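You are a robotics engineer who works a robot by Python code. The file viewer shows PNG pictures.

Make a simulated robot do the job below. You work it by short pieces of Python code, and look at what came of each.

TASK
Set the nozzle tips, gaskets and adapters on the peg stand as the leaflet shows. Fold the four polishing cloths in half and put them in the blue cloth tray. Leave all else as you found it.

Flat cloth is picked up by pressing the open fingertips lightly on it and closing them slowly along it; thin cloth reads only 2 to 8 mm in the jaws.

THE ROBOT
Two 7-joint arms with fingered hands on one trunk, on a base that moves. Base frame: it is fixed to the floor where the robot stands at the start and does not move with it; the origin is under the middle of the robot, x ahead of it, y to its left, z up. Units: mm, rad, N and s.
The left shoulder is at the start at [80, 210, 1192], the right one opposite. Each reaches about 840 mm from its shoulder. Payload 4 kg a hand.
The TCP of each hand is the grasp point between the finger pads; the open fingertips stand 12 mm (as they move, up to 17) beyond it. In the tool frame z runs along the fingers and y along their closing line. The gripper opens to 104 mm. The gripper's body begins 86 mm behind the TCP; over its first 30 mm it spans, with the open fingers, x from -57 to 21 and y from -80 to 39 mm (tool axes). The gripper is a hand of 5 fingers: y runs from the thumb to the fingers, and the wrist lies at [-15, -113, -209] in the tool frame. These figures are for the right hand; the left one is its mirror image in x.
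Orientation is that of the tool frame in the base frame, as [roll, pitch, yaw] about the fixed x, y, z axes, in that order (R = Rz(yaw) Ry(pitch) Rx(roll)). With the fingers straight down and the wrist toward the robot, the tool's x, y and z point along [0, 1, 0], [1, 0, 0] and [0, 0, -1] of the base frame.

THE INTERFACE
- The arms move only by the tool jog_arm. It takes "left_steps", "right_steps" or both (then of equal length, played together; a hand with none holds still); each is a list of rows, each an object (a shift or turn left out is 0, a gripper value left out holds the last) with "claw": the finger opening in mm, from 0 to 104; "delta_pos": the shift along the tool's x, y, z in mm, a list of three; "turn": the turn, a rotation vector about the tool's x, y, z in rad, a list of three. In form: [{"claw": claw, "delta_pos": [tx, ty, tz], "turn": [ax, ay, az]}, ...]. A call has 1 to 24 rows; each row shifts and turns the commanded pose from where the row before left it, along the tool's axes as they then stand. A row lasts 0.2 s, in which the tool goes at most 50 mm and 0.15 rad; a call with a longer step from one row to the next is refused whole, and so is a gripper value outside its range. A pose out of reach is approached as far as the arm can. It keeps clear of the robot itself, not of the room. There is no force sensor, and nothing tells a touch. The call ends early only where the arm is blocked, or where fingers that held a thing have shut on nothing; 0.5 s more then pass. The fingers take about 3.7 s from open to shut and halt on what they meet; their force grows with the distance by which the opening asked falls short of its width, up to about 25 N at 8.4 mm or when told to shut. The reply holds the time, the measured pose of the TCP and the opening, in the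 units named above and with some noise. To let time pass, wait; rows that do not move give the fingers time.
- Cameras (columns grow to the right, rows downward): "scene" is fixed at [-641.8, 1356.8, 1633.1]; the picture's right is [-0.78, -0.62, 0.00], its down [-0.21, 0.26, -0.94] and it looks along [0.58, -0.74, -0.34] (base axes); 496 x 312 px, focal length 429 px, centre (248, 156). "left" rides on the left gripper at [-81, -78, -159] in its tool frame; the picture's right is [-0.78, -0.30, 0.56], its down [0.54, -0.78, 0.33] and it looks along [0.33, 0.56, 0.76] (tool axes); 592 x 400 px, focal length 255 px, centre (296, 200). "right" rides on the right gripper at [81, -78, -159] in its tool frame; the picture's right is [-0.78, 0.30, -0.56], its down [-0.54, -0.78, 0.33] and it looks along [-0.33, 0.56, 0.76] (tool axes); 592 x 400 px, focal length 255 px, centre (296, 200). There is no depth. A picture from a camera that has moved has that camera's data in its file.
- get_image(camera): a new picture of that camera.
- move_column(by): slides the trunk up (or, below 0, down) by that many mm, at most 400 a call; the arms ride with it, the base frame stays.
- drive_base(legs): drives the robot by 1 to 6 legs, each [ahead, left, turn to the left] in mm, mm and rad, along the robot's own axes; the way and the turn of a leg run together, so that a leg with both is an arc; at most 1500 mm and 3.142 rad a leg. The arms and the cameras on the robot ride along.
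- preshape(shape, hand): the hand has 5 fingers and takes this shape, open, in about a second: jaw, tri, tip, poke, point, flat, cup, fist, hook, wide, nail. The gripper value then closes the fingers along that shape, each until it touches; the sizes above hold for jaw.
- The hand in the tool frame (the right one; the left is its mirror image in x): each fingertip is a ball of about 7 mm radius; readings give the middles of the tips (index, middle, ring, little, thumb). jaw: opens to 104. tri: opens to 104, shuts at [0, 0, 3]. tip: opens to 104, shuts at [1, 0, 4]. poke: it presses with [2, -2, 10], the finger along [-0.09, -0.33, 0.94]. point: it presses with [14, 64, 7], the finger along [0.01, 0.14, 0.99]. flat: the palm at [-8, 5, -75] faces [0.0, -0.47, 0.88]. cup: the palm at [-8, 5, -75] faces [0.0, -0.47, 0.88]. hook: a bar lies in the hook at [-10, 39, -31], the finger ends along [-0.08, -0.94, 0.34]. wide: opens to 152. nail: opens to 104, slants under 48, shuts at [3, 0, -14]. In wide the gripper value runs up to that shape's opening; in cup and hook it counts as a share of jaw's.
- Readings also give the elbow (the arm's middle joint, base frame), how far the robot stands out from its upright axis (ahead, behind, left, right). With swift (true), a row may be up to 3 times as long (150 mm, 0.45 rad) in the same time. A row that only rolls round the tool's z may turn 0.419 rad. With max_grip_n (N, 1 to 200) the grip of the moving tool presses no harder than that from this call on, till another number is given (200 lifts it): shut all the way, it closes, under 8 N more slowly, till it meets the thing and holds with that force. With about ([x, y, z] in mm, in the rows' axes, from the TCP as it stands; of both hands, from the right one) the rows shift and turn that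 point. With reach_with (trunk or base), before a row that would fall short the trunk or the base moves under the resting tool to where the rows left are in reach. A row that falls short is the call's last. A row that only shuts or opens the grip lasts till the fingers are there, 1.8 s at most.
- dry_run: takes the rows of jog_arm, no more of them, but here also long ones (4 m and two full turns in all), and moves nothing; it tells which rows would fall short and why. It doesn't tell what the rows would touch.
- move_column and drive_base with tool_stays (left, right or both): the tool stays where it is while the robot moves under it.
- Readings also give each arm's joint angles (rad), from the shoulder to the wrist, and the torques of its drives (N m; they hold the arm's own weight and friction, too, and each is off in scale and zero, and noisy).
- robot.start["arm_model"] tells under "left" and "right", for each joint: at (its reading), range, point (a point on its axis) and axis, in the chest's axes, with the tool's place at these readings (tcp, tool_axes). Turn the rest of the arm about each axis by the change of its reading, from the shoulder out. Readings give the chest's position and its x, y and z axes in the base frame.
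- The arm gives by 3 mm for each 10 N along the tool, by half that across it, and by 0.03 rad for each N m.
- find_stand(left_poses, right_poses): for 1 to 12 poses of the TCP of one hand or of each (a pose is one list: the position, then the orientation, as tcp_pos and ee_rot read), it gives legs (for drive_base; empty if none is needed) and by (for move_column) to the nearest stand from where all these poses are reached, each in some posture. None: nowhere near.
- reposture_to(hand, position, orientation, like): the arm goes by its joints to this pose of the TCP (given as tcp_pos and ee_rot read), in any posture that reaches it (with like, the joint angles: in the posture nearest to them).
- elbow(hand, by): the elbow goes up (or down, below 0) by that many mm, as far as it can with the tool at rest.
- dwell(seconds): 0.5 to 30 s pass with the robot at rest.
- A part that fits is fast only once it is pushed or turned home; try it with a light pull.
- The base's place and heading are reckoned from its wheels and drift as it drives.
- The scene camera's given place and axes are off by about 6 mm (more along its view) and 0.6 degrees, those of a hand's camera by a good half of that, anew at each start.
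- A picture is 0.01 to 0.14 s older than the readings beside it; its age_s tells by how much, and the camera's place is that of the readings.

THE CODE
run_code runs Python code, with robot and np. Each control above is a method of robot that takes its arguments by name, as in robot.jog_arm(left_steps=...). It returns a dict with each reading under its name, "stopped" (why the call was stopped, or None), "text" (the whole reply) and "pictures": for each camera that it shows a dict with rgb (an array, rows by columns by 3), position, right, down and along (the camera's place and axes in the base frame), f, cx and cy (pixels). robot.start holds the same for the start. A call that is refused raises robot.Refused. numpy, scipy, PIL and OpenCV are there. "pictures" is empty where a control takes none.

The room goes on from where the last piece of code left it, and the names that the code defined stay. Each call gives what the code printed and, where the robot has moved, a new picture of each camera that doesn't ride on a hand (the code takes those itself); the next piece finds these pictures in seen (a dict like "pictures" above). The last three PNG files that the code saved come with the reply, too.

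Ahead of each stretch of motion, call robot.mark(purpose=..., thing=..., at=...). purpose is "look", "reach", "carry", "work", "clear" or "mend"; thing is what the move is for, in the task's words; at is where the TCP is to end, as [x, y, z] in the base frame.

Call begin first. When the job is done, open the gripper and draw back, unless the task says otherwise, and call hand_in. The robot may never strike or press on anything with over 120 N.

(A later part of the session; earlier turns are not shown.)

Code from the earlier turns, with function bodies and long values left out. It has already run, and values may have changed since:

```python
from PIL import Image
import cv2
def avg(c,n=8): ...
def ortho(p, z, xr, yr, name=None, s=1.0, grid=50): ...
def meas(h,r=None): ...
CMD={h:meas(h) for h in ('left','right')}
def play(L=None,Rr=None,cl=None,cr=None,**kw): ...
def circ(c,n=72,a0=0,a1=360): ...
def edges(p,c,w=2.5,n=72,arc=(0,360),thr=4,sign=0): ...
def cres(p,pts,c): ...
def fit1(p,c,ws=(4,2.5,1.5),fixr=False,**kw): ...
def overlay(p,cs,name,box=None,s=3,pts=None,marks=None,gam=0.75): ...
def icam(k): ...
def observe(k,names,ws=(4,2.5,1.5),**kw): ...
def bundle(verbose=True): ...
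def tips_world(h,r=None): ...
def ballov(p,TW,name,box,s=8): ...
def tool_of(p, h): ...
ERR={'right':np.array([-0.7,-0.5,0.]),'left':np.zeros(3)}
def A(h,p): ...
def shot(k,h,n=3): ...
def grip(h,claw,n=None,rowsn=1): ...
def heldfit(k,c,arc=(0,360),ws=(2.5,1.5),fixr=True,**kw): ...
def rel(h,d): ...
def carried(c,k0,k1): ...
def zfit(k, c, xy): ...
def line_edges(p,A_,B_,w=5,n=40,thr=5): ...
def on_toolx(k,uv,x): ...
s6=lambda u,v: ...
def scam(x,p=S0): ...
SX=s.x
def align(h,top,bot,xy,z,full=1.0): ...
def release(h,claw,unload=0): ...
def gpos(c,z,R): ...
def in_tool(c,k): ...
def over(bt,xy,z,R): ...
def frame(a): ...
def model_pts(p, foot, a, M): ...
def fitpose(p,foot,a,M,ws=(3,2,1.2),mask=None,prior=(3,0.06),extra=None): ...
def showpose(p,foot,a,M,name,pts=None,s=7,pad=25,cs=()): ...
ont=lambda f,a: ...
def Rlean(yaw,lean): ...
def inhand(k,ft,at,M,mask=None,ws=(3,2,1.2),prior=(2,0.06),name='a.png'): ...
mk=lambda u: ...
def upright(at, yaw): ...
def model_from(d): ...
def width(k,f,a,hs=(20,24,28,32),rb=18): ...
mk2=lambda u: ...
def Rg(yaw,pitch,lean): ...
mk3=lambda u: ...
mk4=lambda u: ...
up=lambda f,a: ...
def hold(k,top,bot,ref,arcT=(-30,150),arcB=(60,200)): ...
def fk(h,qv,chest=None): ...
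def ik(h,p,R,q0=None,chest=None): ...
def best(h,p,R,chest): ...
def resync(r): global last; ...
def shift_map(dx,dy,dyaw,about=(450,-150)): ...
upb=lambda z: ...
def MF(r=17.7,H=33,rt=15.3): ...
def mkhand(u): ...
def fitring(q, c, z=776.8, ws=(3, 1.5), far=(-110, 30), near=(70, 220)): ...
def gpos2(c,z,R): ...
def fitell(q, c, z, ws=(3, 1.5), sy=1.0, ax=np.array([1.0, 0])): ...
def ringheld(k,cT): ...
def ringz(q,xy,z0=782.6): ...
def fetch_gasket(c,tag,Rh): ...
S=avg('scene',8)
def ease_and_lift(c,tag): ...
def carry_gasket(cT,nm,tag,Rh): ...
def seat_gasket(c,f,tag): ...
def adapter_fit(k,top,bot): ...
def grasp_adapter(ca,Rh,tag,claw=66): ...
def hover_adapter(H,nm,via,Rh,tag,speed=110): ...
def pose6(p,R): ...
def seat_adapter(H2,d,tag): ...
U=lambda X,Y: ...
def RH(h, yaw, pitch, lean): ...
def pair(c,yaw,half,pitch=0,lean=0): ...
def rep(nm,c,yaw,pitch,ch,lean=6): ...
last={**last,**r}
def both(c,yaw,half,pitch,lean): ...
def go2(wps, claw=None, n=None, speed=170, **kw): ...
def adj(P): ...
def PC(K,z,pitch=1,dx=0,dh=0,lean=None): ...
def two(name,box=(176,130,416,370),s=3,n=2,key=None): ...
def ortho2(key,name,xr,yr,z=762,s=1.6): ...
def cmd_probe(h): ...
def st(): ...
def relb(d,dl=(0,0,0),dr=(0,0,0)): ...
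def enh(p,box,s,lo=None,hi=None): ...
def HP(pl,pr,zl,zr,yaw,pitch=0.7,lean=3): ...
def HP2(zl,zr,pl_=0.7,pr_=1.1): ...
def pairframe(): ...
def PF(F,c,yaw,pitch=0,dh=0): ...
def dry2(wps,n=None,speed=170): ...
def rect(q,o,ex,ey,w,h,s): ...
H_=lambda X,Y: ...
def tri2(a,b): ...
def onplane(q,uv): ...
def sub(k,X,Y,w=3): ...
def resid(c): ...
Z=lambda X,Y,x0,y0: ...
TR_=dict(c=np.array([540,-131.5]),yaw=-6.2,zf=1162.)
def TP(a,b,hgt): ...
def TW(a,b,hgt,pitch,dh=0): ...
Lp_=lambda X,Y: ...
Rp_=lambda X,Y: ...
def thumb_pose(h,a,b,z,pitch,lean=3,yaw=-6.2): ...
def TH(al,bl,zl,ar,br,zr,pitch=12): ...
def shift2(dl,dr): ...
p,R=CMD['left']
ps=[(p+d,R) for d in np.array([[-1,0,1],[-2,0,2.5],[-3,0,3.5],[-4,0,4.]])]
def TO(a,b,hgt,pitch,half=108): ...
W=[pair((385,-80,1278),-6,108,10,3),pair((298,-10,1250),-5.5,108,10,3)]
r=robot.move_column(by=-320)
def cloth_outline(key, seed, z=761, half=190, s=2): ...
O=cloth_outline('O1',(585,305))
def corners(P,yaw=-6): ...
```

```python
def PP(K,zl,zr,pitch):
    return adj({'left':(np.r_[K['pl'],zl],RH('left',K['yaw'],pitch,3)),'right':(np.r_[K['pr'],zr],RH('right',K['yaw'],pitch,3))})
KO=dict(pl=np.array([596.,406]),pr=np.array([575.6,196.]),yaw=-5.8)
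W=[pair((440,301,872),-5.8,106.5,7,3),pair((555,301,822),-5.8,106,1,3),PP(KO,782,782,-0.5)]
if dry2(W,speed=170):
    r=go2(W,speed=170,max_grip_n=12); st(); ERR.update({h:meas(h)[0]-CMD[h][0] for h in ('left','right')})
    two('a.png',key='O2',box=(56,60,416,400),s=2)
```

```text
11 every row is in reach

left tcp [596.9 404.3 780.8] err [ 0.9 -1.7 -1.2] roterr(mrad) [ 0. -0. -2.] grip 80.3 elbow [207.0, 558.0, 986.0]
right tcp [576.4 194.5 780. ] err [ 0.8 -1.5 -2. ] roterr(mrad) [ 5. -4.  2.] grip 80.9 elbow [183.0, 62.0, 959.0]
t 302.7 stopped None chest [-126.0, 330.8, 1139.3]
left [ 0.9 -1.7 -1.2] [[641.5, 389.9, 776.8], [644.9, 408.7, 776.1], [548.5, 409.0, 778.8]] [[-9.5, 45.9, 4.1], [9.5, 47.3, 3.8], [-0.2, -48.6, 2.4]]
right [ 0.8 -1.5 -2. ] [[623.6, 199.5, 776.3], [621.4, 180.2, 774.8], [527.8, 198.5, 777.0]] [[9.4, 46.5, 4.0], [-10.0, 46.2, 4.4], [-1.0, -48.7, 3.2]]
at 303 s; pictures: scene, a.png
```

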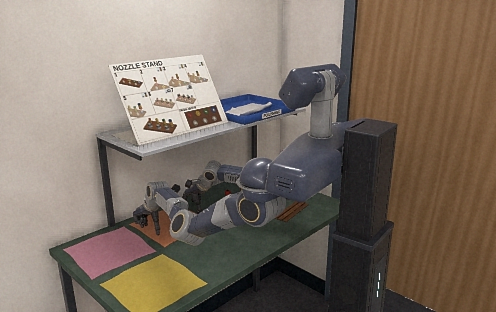

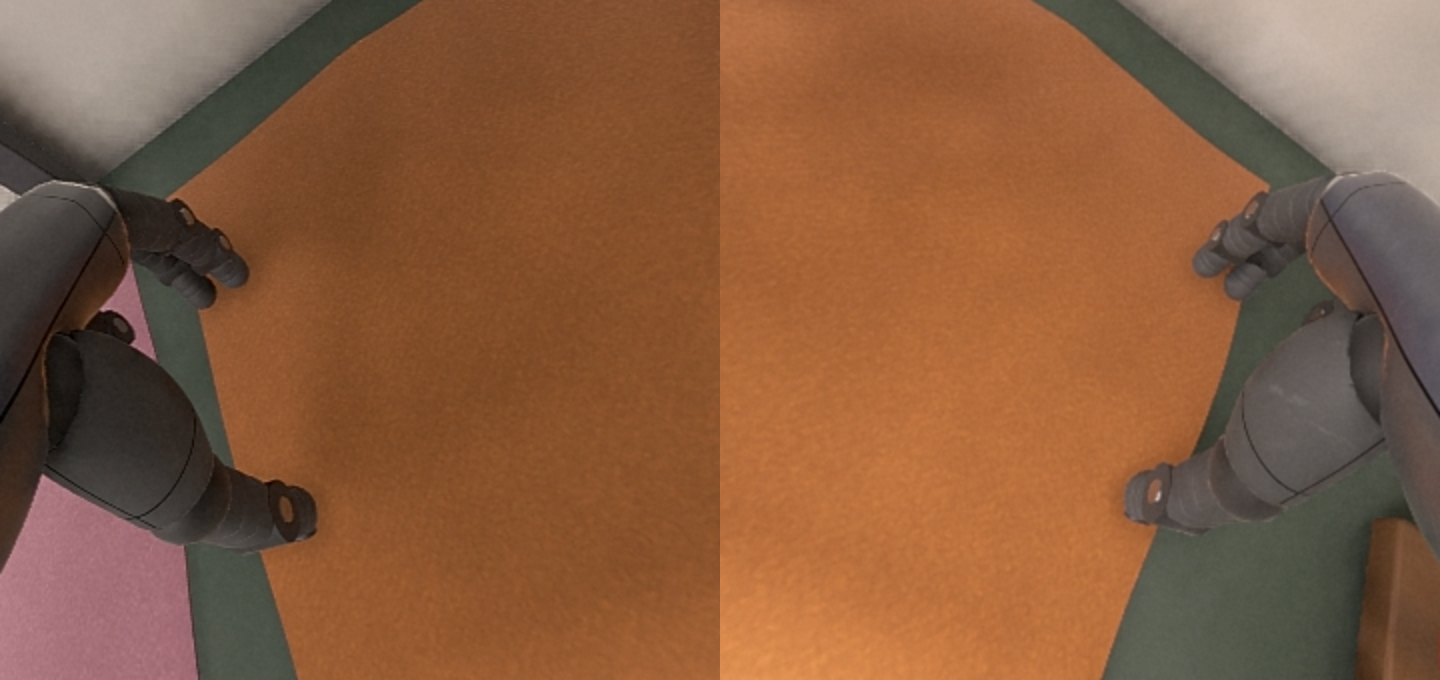

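```python
def PP2(K,zl,zr,pl_,pr_):
    return adj({'left':(np.r_[K['pl'],zl],RH('left',K['yaw'],pl_,3)),'right':(np.r_[K['pr'],zr],RH('right',K['yaw'],pr_,3))})
def playP(P,cl,**kw): return play([p['left'] for p in P],[p['right'] for p in P],cl,cl,**kw)
robot.mark(purpose='work',thing='orange polishing cloth',at=[586,301,772])
zs=[776,772.6,770.6,770.1,770.05,770.0,769.95]
r=playP([PP2(KO,z,z+0.6,-0.3,-0.5) for z in zs],[None,None,75,70,66,62,58]); st()
two('a.png',key='O3',box=(56,60,416,400),s=2); ortho2('O3','b.png',(420,780),(130,490),z=761,s=2.1)
```

```text
left tcp [596.7 406.  772.4] err [ 1.6  -1.7   1.25] roterr(mrad) [-0. -4. -4.] grip 56.3 elbow [205.0, 558.0, 983.0]
right tcp [577.  195.6 773.3] err [ 2.2  -1.9   0.75] roterr(mrad) [-1. -7.  1.] grip 61.8 elbow [184.0, 62.0, 961.0]
t 305.7 stopped None chest [-126.6, 330.9, 1140.0]
left [ 1.6 -1.7  1.2] [[630.3, 392.9, 768.5], [634.6, 411.4, 768.4], [563.2, 409.6, 769.4]] [[-9.3, 34.8, 4.3], [9.5, 37.1, 3.5], [0.2, -33.7, 3.0]]
right [ 2.2 -1.9  0.7] [[615.3, 200.9, 770.1], [620.3, 182.3, 769.4], [540.1, 198.8, 770.3]] [[9.0, 37.6, 3.6], [-9.1, 44.4, 3.4], [-0.7, -37.0, 3.0]]
at 306 s; pictures: scene, a.png, b.png
```

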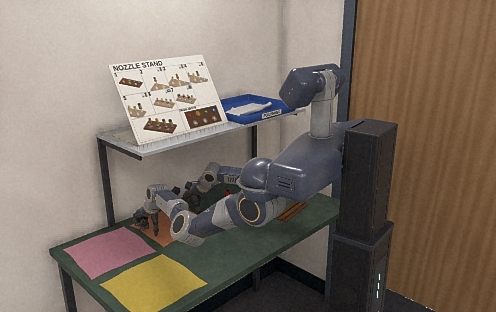

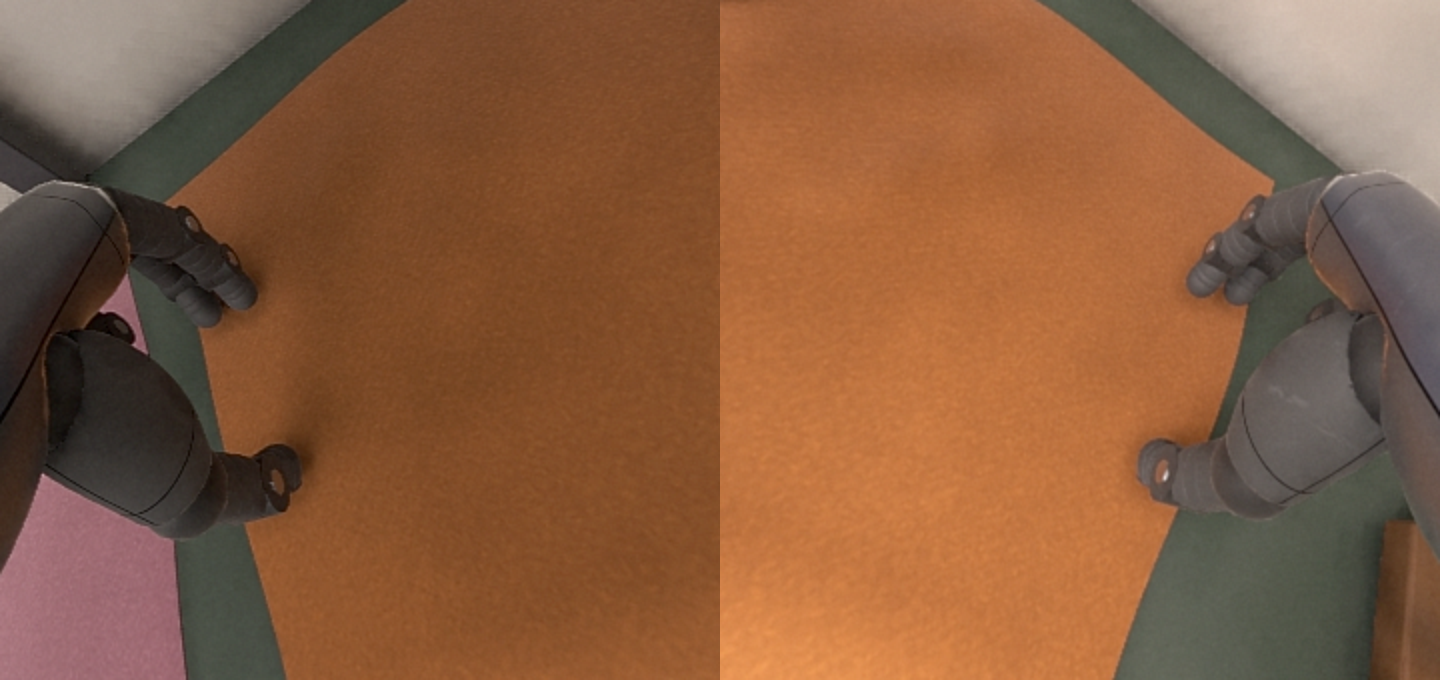

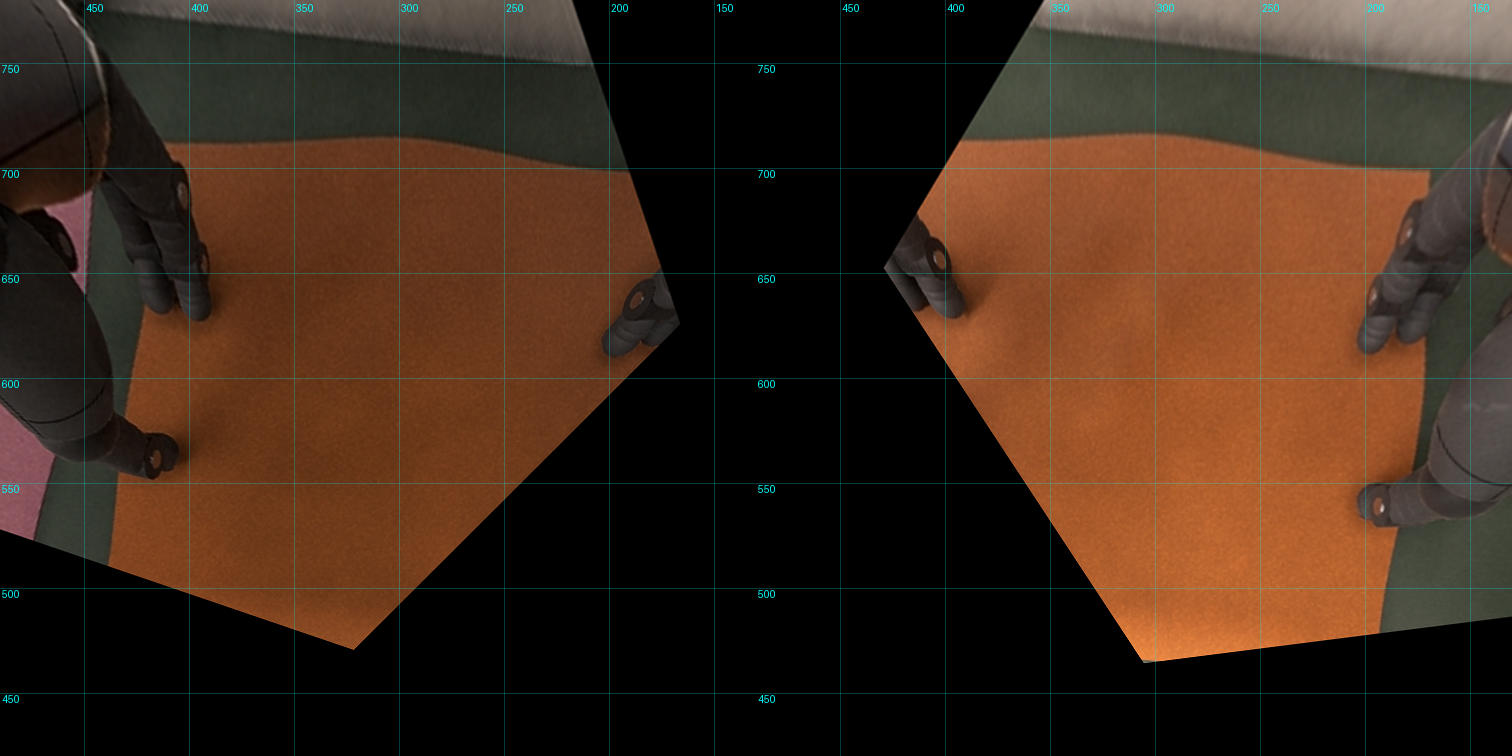

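```python
s=avg('scene',12); sc=scam(SX,s)
a=ortho(sc,761,(420,780),(130,490),None,2.1); b=ortho(scam(SX,S),761,(420,780),(130,490),None,2.1)
I=Image.new('RGB',(a.width*2,a.height)); I.paste(a,(0,0)); I.paste(b,(a.width,0)); I.save('a.png')
# track the cloth's texture between the hover picture and now
def flow(k0,k1,h,pts,z=761,w=14,s=3,rng=22):
    out=[]
    for x,y in pts:
        A_=np.array(ortho(icam(k0+h),z,(x-w,x+w),(y-w,y+w),None,s,0)).astype(np.float32).mean(2); B_=np.array(ortho(icam(k1+h),z,(x-w-rng,x+w+rng),(y-w-8,y+w+8),None,s,0)).astype(np.float32).mean(2)
        f=lambda g:cv2.GaussianBlur(g,(0,0),1.2)-cv2.GaussianBlur(g,(0,0),5)
        m=cv2.matchTemplate(f(B_),f(A_),cv2.TM_CCOEFF_NORMED); i,j=np.unravel_index(m.argmax(),m.shape)
        out.append((x,y,round(rng-i/s,1),round(8-j/s,1),round(float(m.max()),2)))
    return out
shot('O3l','left',8); shot('O3r','right',8)
print(flow('O2','O3','l',[(525,385),(525,350),(560,370),(600,375),(660,370),(505,330)]))
print(flow('O2','O3','r',[(505,220),(505,255),(540,235),(580,230),(640,230),(490,300)]))
```

```text
[(525, 385, np.float64(2.3), np.float64(0.0), 0.71), (525, 350, np.float64(1.7), np.float64(0.0), 0.77), (560, 370, np.float64(0.7), np.float64(-0.3), 0.67), (600, 375, np.float64(-1.7), np.float64(-0.3), 0.55), (660, 370, np.float64(-6.7), np.float64(1.0), 0.29), (505, 330, np.float64(1.7), np.float64(0.3), 0.79)]
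[(505, 220, np.float64(0.0), np.float64(0.3), 0.83), (505, 255, np.float64(0.3), np.float64(0.3), 0.83), (540, 235, np.float64(0.0), np.float64(0.0), 0.81), (580, 230, np.float64(-0.3), np.float64(0.0), 0.77), (640, 230, np.float64(-2.0), np.float64(0.7), 0.69), (490, 300, np.float64(1.0), np.float64(0.7), 0.43)]
at 306 s; pictures: a.png
```

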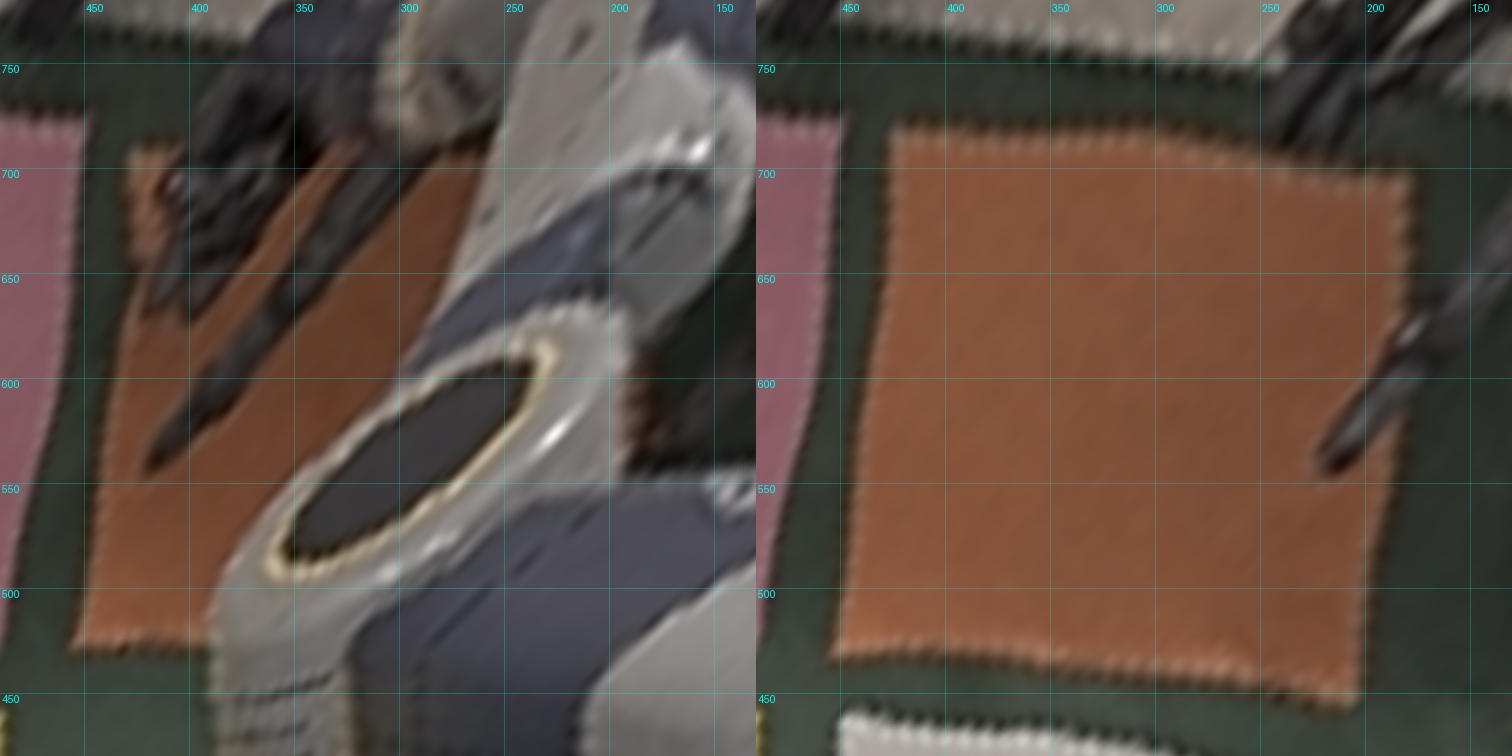

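```python
def P1(K,h,dx,z,pitch):
    t=np.radians(K['yaw']); p=K['pl' if h=='left' else 'pr']+dx*np.array([np.cos(t),np.sin(t)])
    return (np.r_[p,z]-ERR[h],RH(h,K['yaw'],pitch,3))
n=8; f=np.r_[0,np.linspace(0,1,n)[1:]]
L=[P1(KO,'left',0.3+8.2*x,772.8-0.8*x,2.6) for x in f]; Rr=[P1(KO,'right',0.8+8.9*x,773.3-0.7*x,2.6) for x in f]
cl=[None]+list(np.linspace(56,24,n)[1:]); cr=[None]+list(np.linspace(61,31,n)[1:])
r=play(L,Rr,cl,cr); st()
two('a.png',key='O4',box=(56,60,416,400),s=2,n=4); ortho2('O4','b.png',(420,780),(130,490),z=761,s=2.1)
def fl(*a,**k): return [tuple(float(v) for v in t) for t in flow(*a,**k)]
print(fl('O2','O4','l',[(525,385),(525,350),(505,330),(680,360)],rng=36)); print(fl('O2','O4','r',[(505,220),(505,255),(490,300),(660,240)],rng=36))
```

```text
left tcp [603.8 405.2 773.8] err [ 0.24 -1.64  0.6 ] roterr(mrad) [-1.  2. -1.] grip 29.0 elbow [204.0, 558.0, 982.0]
right tcp [584.8 195.2 774.4] err [ 0.35 -1.32 -0.2 ] roterr(mrad) [0. 4. 0.] grip 40.3 elbow [183.0, 63.0, 960.0]
t 307.8 stopped None chest [-127.9, 331.0, 1140.1]
left [ 0.2 -1.6  0.6] [[621.8, 395.7, 771.9], [623.8, 412.6, 770.6], [577.9, 406.7, 769.5]] [[-7.5, 18.8, 3.1], [9.6, 19.0, 3.5], [-1.0, -26.1, 3.2]]
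right [ 0.3 -1.3 -0.2] [[608.9, 202.2, 771.7], [606.6, 184.1, 771.5], [550.9, 199.4, 770.0]] [[9.2, 23.1, 4.1], [-9.0, 22.7, 3.4], [0.6, -34.3, 3.0]]
[(525.0, 385.0, 31.0, -2.0, 0.3), (525.0, 350.0, 27.3, -1.3, 0.34), (505.0, 330.0, 26.7, 0.0, 0.43), (680.0, 360.0, 24.3, -7.3, 0.17)]
[(505.0, 220.0, 22.0, 0.3, 0.64), (505.0, 255.0, 22.7, 0.0, 0.6), (490.0, 300.0, 25.7, 1.0, 0.51), (660.0, 240.0, 0.3, -0.3, 0.57)]
at 309 s; pictures: scene, a.png, b.png
```

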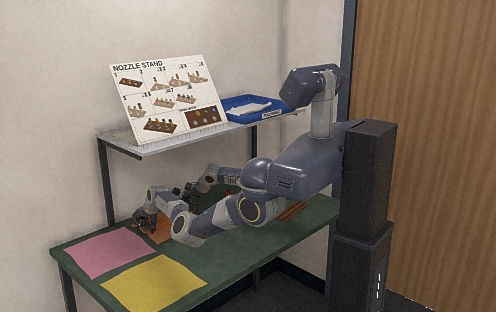

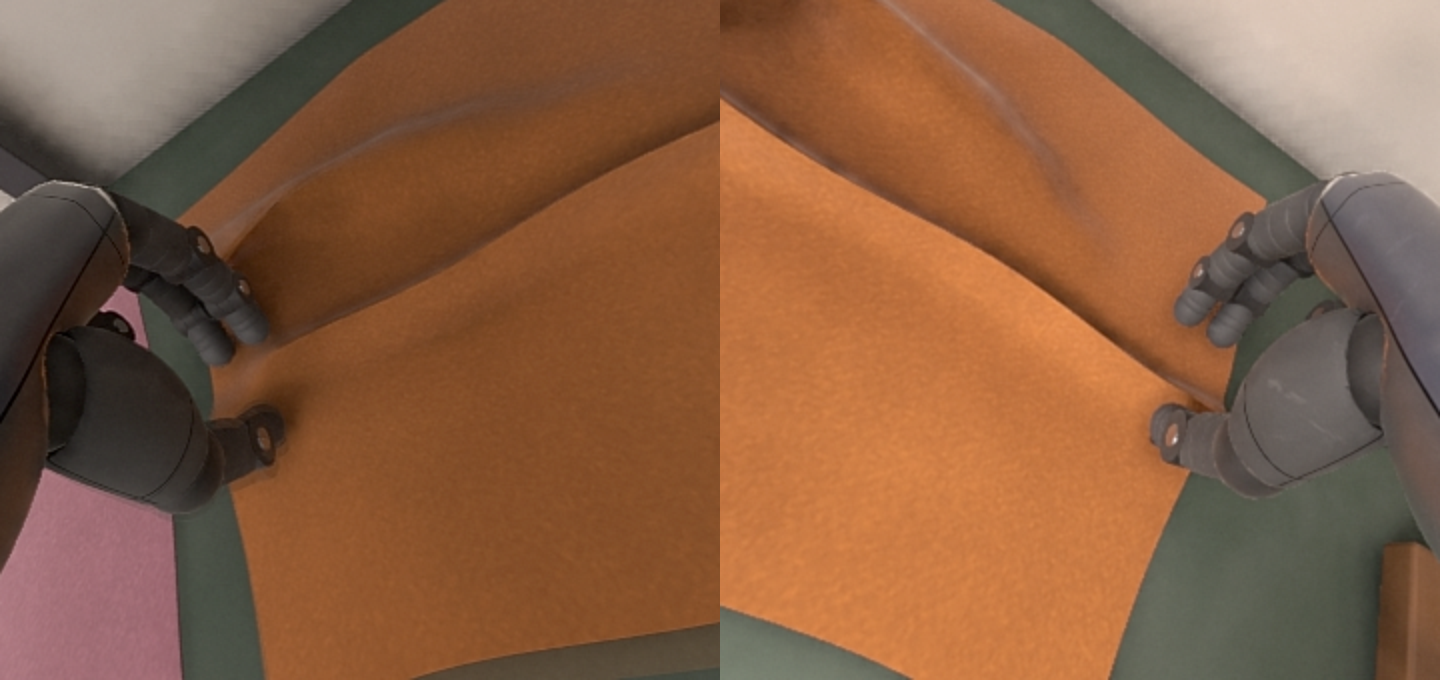

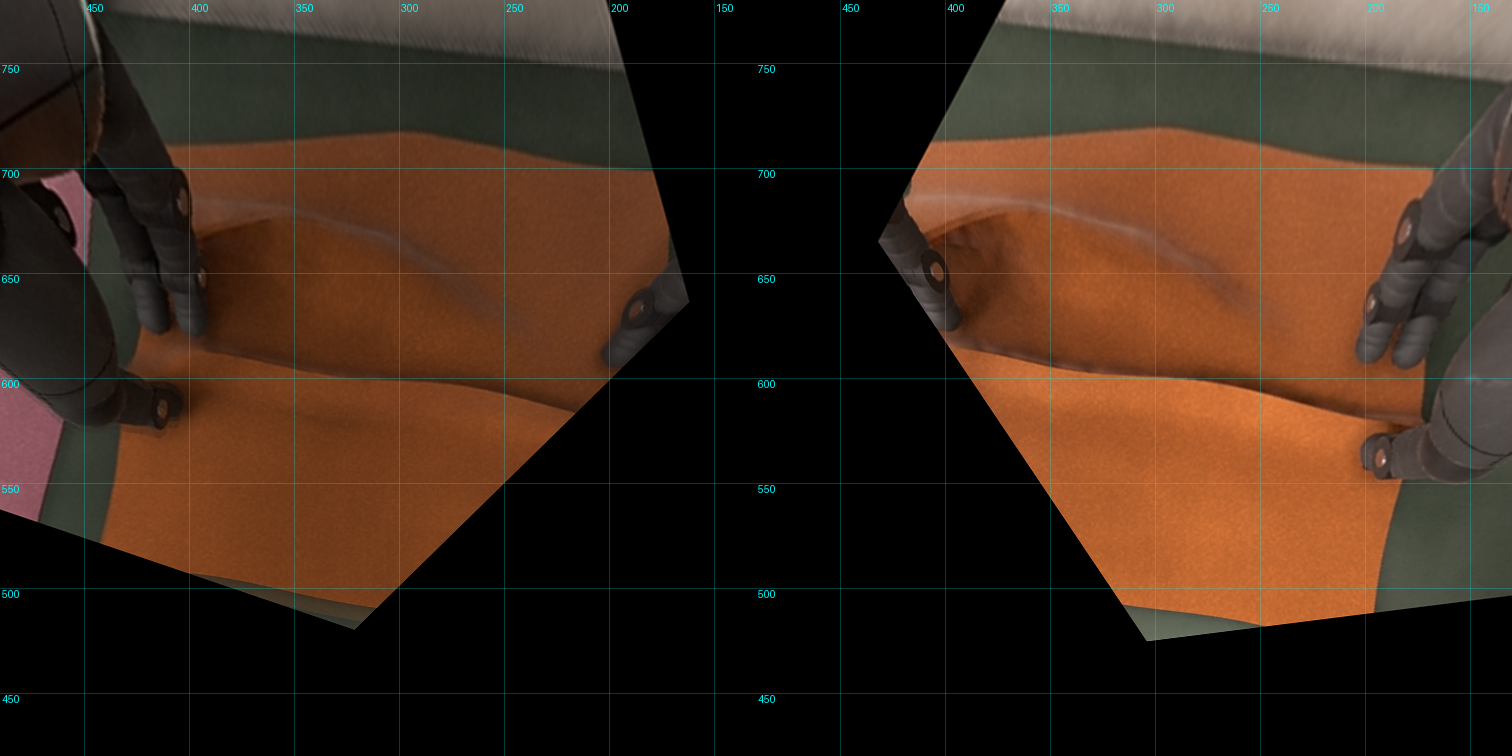

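```python
rr=robot.get_image(camera='scene'); last={**last,**{k:v for k,v in rr.items() if k!='pictures'}}; st()
L=[P1(KO,'left',9.5,778,1.5),P1(KO,'left',16,779,0),P1(KO,'left',22,778,-1.5),P1(KO,'left',23.6,775,-2)]
r=play(L,None,[30,35,40,40],None); st()
n=9; f=np.r_[0,np.linspace(0,1,n-1)]; f=np.minimum(1,f*1.12)
L=[P1(KO,'left',23.6-17.5*x,772.1-0.5*x-0.01*i,-2) for i,x in enumerate(f)]; Rr=[P1(KO,'right',9.7-13.5*x,772.9-0.5*x-0.01*i,-2) for i,x in enumerate(f)]
r=play(L,Rr,[None]+[0]*(n-1),[None]+[0]*(n-1),max_grip_n=14); st()
two('a.png',key='O5',box=(56,60,416,400),s=2,n=3); ortho2('O5','b.png',(420,780),(130,490),z=761,s=2.1)
```

```text
left [ 0.2 -1.6  0.6] [[621.8, 395.7, 771.9], [623.8, 412.6, 770.6], [577.9, 406.7, 769.5]] [[-7.5, 18.8, 3.1], [9.6, 19.0, 3.5], [-1.0, -26.1, 3.2]]
right [ 0.3 -1.3 -0.2] [[608.9, 202.2, 771.7], [606.6, 184.1, 771.5], [550.9, 199.4, 770.0]] [[9.2, 23.1, 4.1], [-9.0, 22.7, 3.4], [0.6, -34.3, 3.0]]
left tcp [619.8 404.4 774.5] err [ 1.22 -0.92 -1.7 ] roterr(mrad) [ 0. -3.  6.] grip 39.7 elbow [226.0, 524.0, 1024.0]
t 310.2 stopped None chest [-126.7, 331.1, 1140.0]
left [ 1.2 -0.9 -1.7] [[645.9, 393.4, 769.8], [647.4, 409.9, 768.9], [591.8, 407.1, 772.3]] [[-8.2, 27.2, 4.3], [8.3, 27.1, 4.3], [0.2, -28.0, 3.1]]
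right [ 1.3 -1.2 -0.3] [[609.2, 202.1, 771.1], [607.6, 184.1, 771.0], [561.7, 197.5, 769.7]] [[8.9, 22.4, 4.7], [-9.2, 22.6, 3.9], [-0.4, -24.4, 3.5]]
left tcp [603.5 404.6 773.6] err [ 2.33 -2.48  0.88] roterr(mrad) [-2. -7.  5.] grip 0.0 elbow [214.0, 546.0, 997.0]
right tcp [572.4 196.1 773.3] err [ 1.38 -1.78 -1.02] roterr(mrad) [-3. -0.  0.] grip 0.0 elbow [185.0, 63.0, 962.0]
t 314.4 stopped None chest [-126.2, 331.0, 1140.1]
left [ 2.3 -2.5  0.9] [[603.5, 394.1, 770.2], [604.8, 414.2, 769.8], [593.1, 405.0, 771.2]] [[-10.3, 1.1, 3.9], [9.9, 0.5, 3.3], [-0.5, -10.3, 2.7]]
right [ 1.4 -1.8 -1. ] [[578.6, 205.6, 767.6], [583.6, 185.8, 770.7], [569.2, 194.4, 771.2]] [[9.8, 5.4, 6.0], [-9.2, 12.3, 1.7], [-2.1, -2.9, 2.1]]
at 314 s; pictures: scene, a.png, b.png
```

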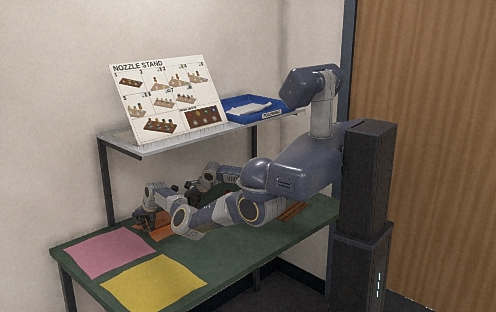

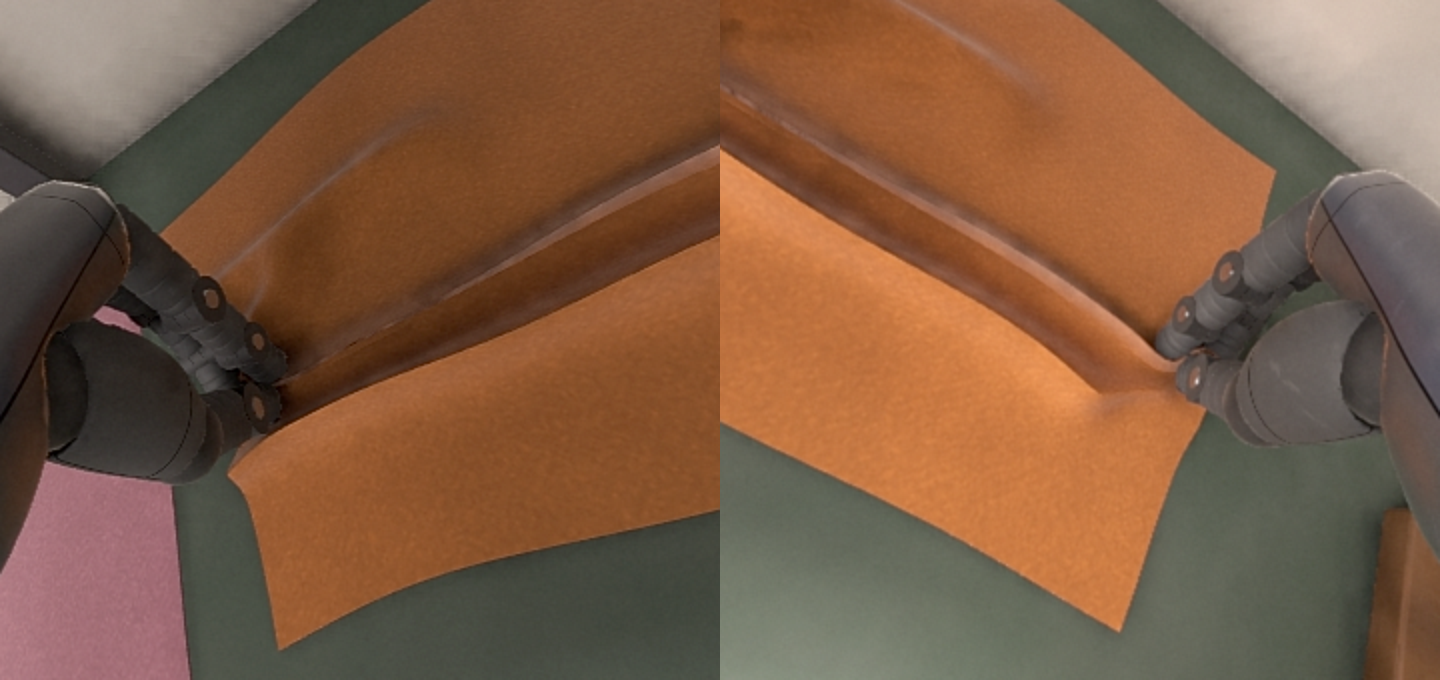

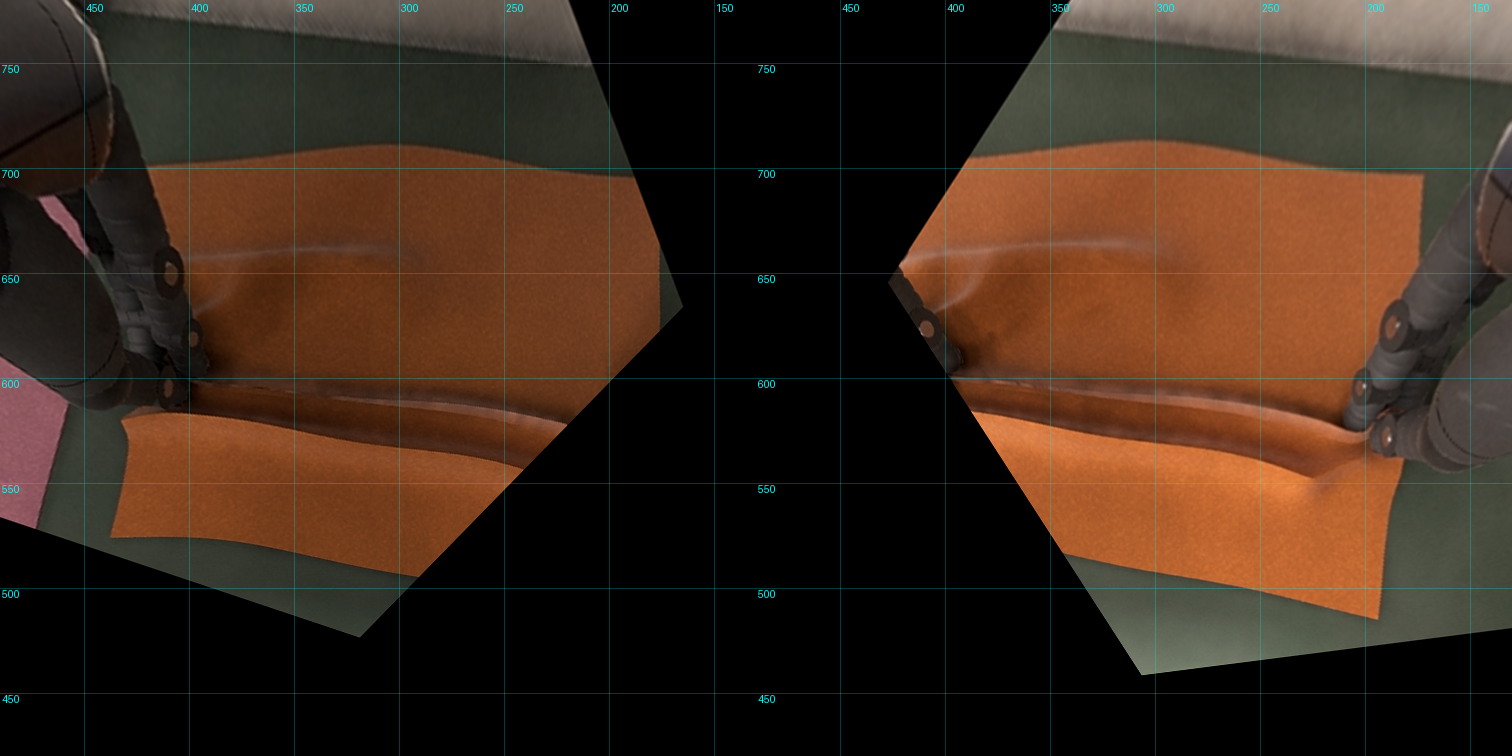

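```python
robot.mark(purpose='mend',thing='orange polishing cloth',at=[611,299,772])
f=[0.15,0.45,0.8,1,1,1]; zz=[2.5,4,4,3.5,1.5,0]
L=[P1(KO,'left',7.5+6.5*x,772.6+z,-2+4.5*x) for x,z in zip(f,zz)]; Rr=[P1(KO,'right',-3.2+18.2*x,773.1+z,-2+4.5*x) for x,z in zip(f,zz)]
r=play(L,Rr,19,28); st()
two('c.png',key='O6',box=(56,60,416,400),s=2,n=1)
n=7; f=np.minimum(1,np.arange(1,n+1)/5)
L=[P1(KO,'left',14+8.5*x,772.5-0.4*x-0.01*i,2.5) for i,x in enumerate(f)]; Rr=[P1(KO,'right',15+13*x,773.0-0.5*x-0.01*i,2.5) for i,x in enumerate(f)]
r=play(L+[L[-1]],Rr+[Rr[-1]],0,0); st()
two('a.png',key='O7',box=(56,60,416,400),s=2,n=3); ortho2('O7','b.png',(420,780),(130,490),z=761,s=2.1)
```

```text
left tcp [610.  404.8 772.5] err [ 0.97 -1.49 -1.3 ] roterr(mrad) [-1.  2. -3.] grip 17.7 elbow [208.0, 552.0, 987.0]
right tcp [590.7 194.6 774.3] err [ 0.98 -1.38 -0.8 ] roterr(mrad) [-1.  5. -2.] grip 28.1 elbow [187.0, 66.0, 963.0]
t 316.1 stopped None chest [-126.6, 331.0, 1140.1]
left [ 1.  -1.5 -1.3] [[622.7, 395.2, 770.8], [623.8, 412.3, 769.1], [602.0, 405.0, 770.9]] [[-8.1, 13.6, 2.7], [9.1, 12.8, 3.4], [-0.6, -8.0, 1.3]]
right [ 1.  -1.4 -0.8] [[612.6, 200.4, 771.5], [610.6, 183.7, 770.8], [567.4, 197.5, 770.7]] [[7.8, 21.1, 4.0], [-9.0, 20.8, 3.9], [0.4, -23.6, 2.7]]
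left tcp [618.9 403.9 772.6] err [ 1.42 -1.53 -0.64] roterr(mrad) [-2.  0. -3.] grip 8.7 elbow [214.0, 541.9, 998.0]
right tcp [604.  193.8 774.3] err [ 1.34 -0.87 -0.14] roterr(mrad) [ 0.  3. -2.] grip 0.0 elbow [196.0, 74.0, 974.0]
t 318.2 stopped None chest [-127.0, 331.1, 1140.1]
left [ 1.4 -1.5 -0.6] [[627.7, 395.2, 770.7], [629.5, 411.3, 770.7], [615.3, 403.4, 772.9]] [[-7.6, 9.6, 2.7], [8.6, 9.7, 1.9], [-0.9, -3.5, -0.4]]
right [ 1.3 -0.9 -0.1] [[603.0, 203.1, 772.0], [603.0, 184.4, 771.3], [589.0, 195.9, 771.3]] [[9.0, -2.0, 2.7], [-9.6, -0.2, 2.5], [0.4, -15.2, 2.4]]
at 318 s; pictures: scene, c.png, a.png, b.png
```

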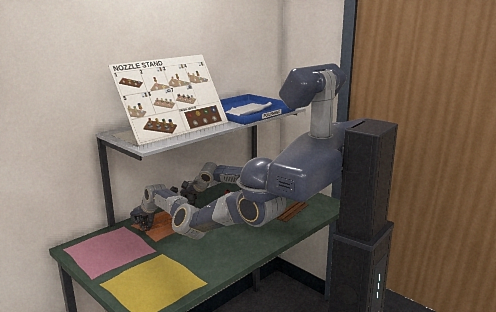

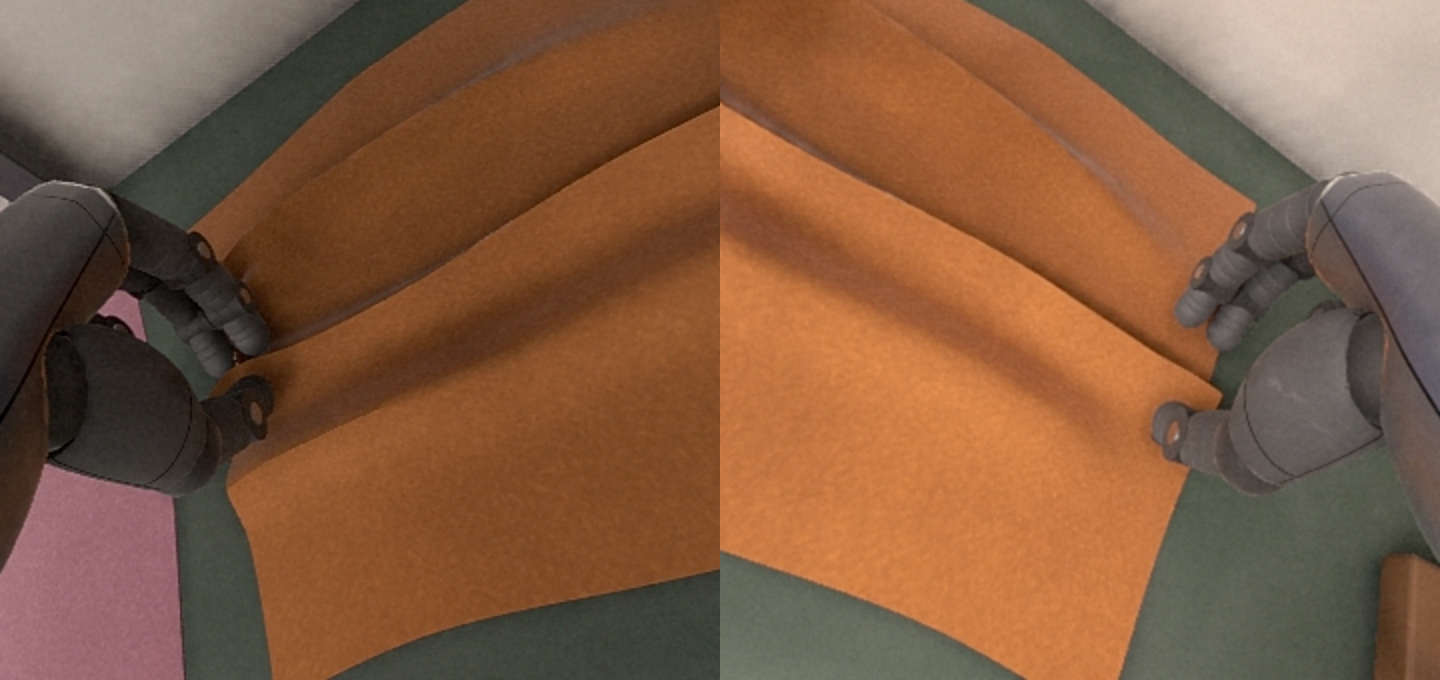

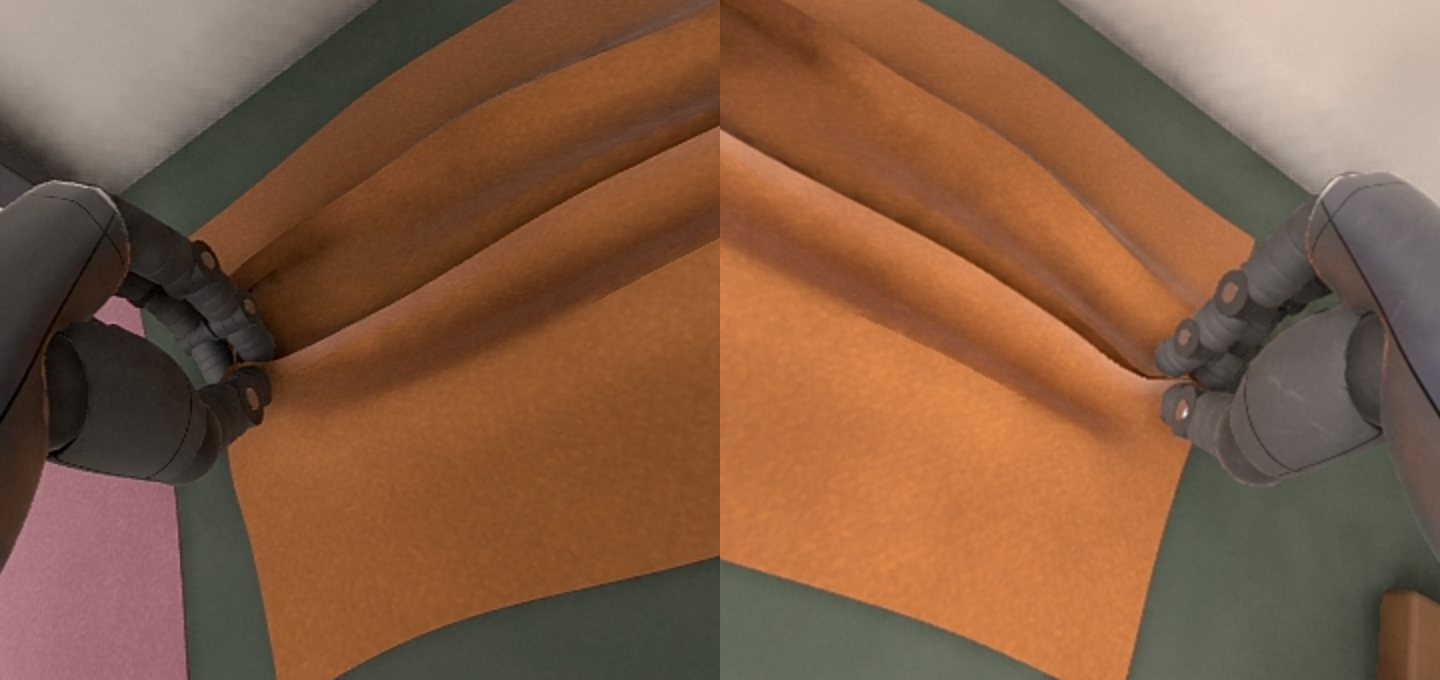

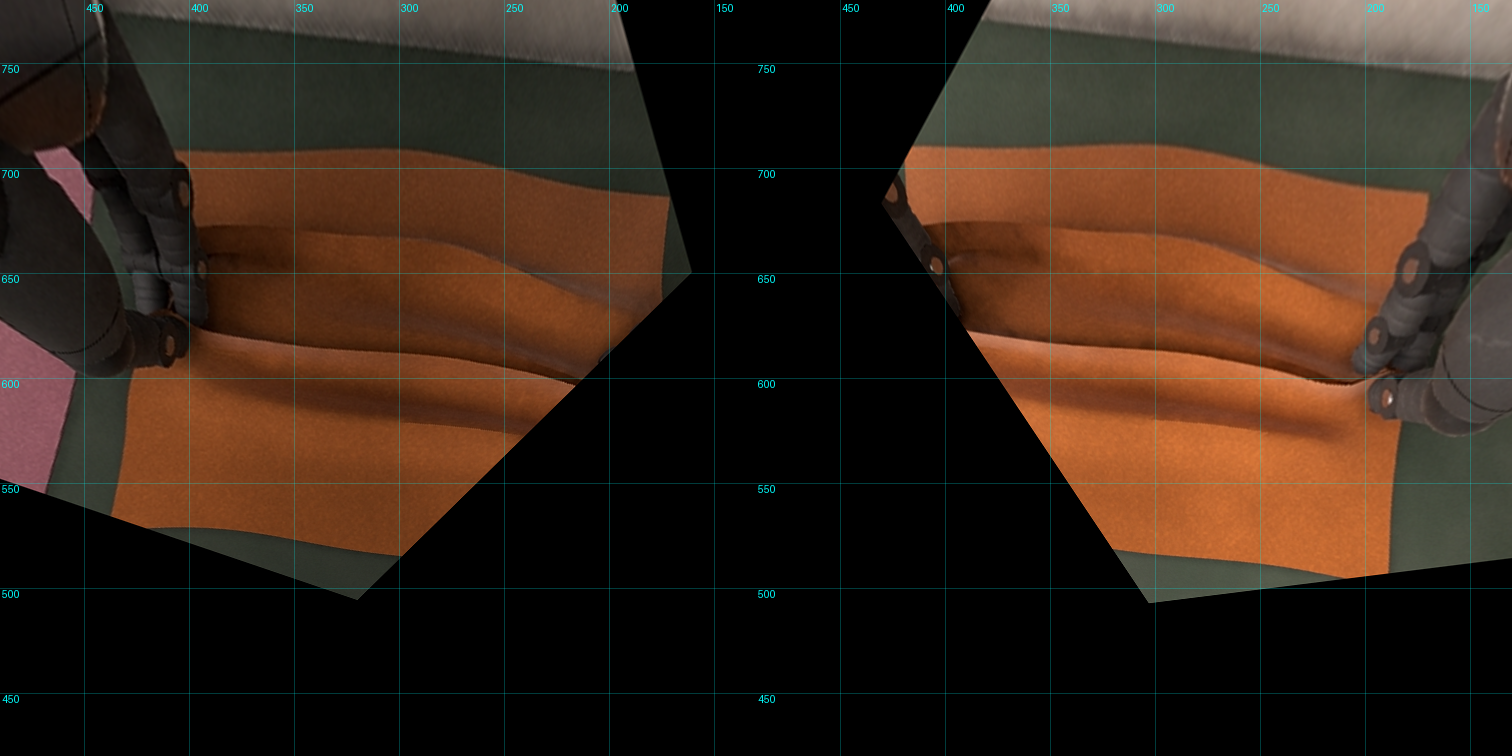

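```python
robot.mark(purpose='work',thing='orange polishing cloth',at=[585,299,888])
F=pairframe(); F['p0']=2.5; print(F['yaw'],F['c'])
def FW(c,yaw,pitch,dh=0): return PF(F,c,yaw,pitch-F['p0'],dh)
c=F['c']; y0=F['yaw']
W=[FW(c+[-2,0,45],y0,3,0.5),FW(c+[-8,0,92],y0,8,1.5),FW((580,c[1],890),y0,13,2)]
r=go2(W,speed=90); st()
two('a.png',key='O8',box=(0,0,416,400),s=1.8)
```

```text
-4.024529885972503 [610.07 300.05 773.84]
left tcp [588.1 405.7 888.5] err [ 0.55 -1.72 -1.5 ] roterr(mrad) [-5.  2. -2.] grip 8.1 elbow [190.0, 598.0, 969.0]
right tcp [573.5 191.8 887.9] err [ 1.05 -0.88 -2.1 ] roterr(mrad) [ 1. -1. -4.] grip 0.0 elbow [172.0, 35.0, 956.9]
t 320.4 stopped None chest [-126.3, 331.0, 1140.1]
left [ 0.5 -1.7 -1.5] [[597.1, 397.0, 888.4], [598.9, 413.1, 888.4], [584.5, 405.2, 888.2]] [[-7.6, 9.6, 2.7], [8.6, 9.7, 1.9], [-0.9, -3.5, -0.4]]
right [ 1.1 -0.9 -2.1] [[574.5, 202.3, 885.4], [571.9, 184.1, 884.4], [559.6, 193.9, 882.1]] [[10.4, -0.7, 3.0], [-8.0, -1.6, 2.8], [0.5, -15.0, 2.5]]
at 322 s; pictures: scene, a.png
```

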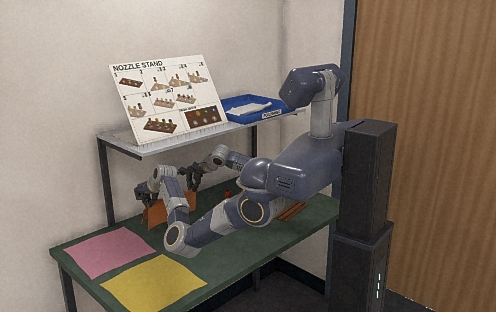

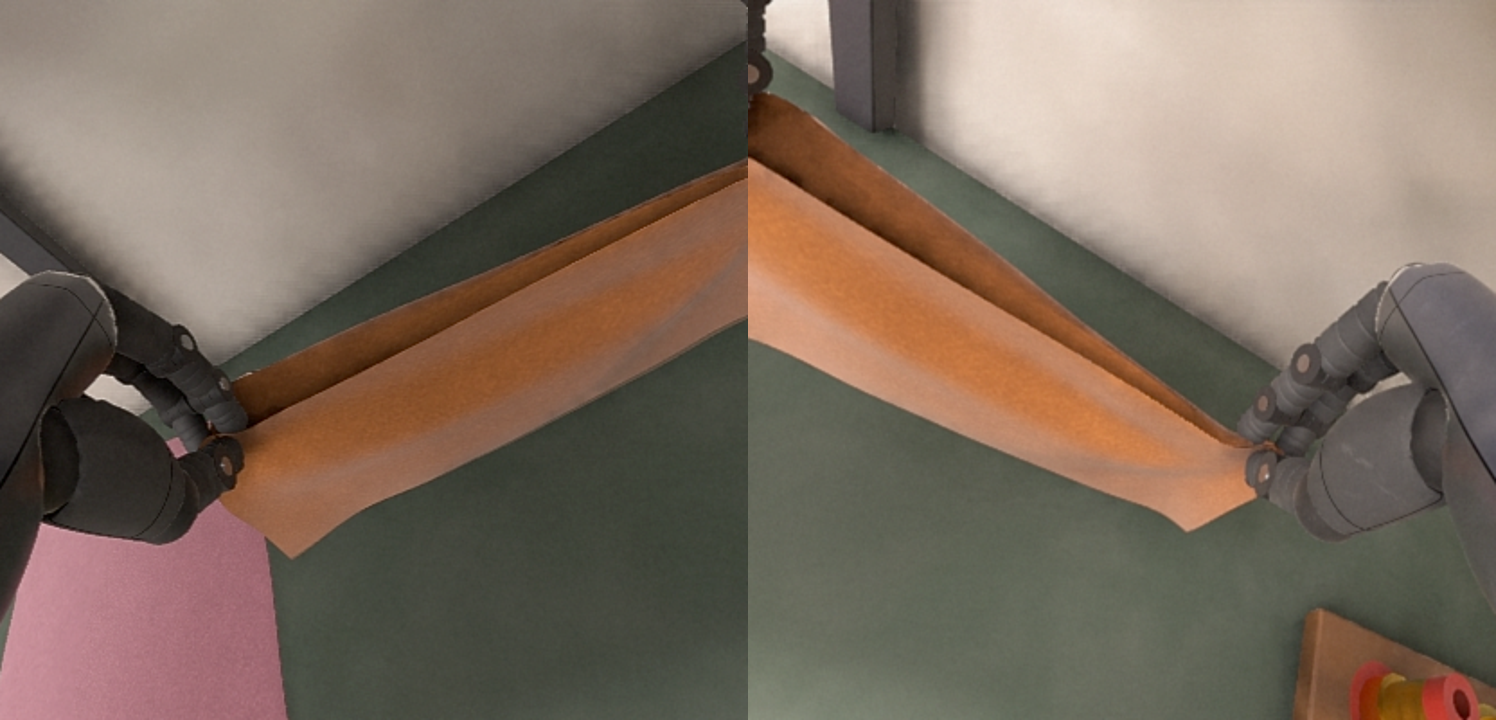

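```python
s=avg('scene',12); Image.fromarray((255*(s['rgb']/255.)**0.75).astype(np.uint8)).crop((125,150,215,240)).resize((1080,1080),Image.LANCZOS).save('a.png')
p=avg('right',8); enh(p,(0,10,110,130),8,10,200).save('b.png')
q=avg('left',8); enh(q,(250,160,370,290),8,0,170).save('c.png')
```

```text
at 322 s; pictures: a.png, b.png, c.png
```

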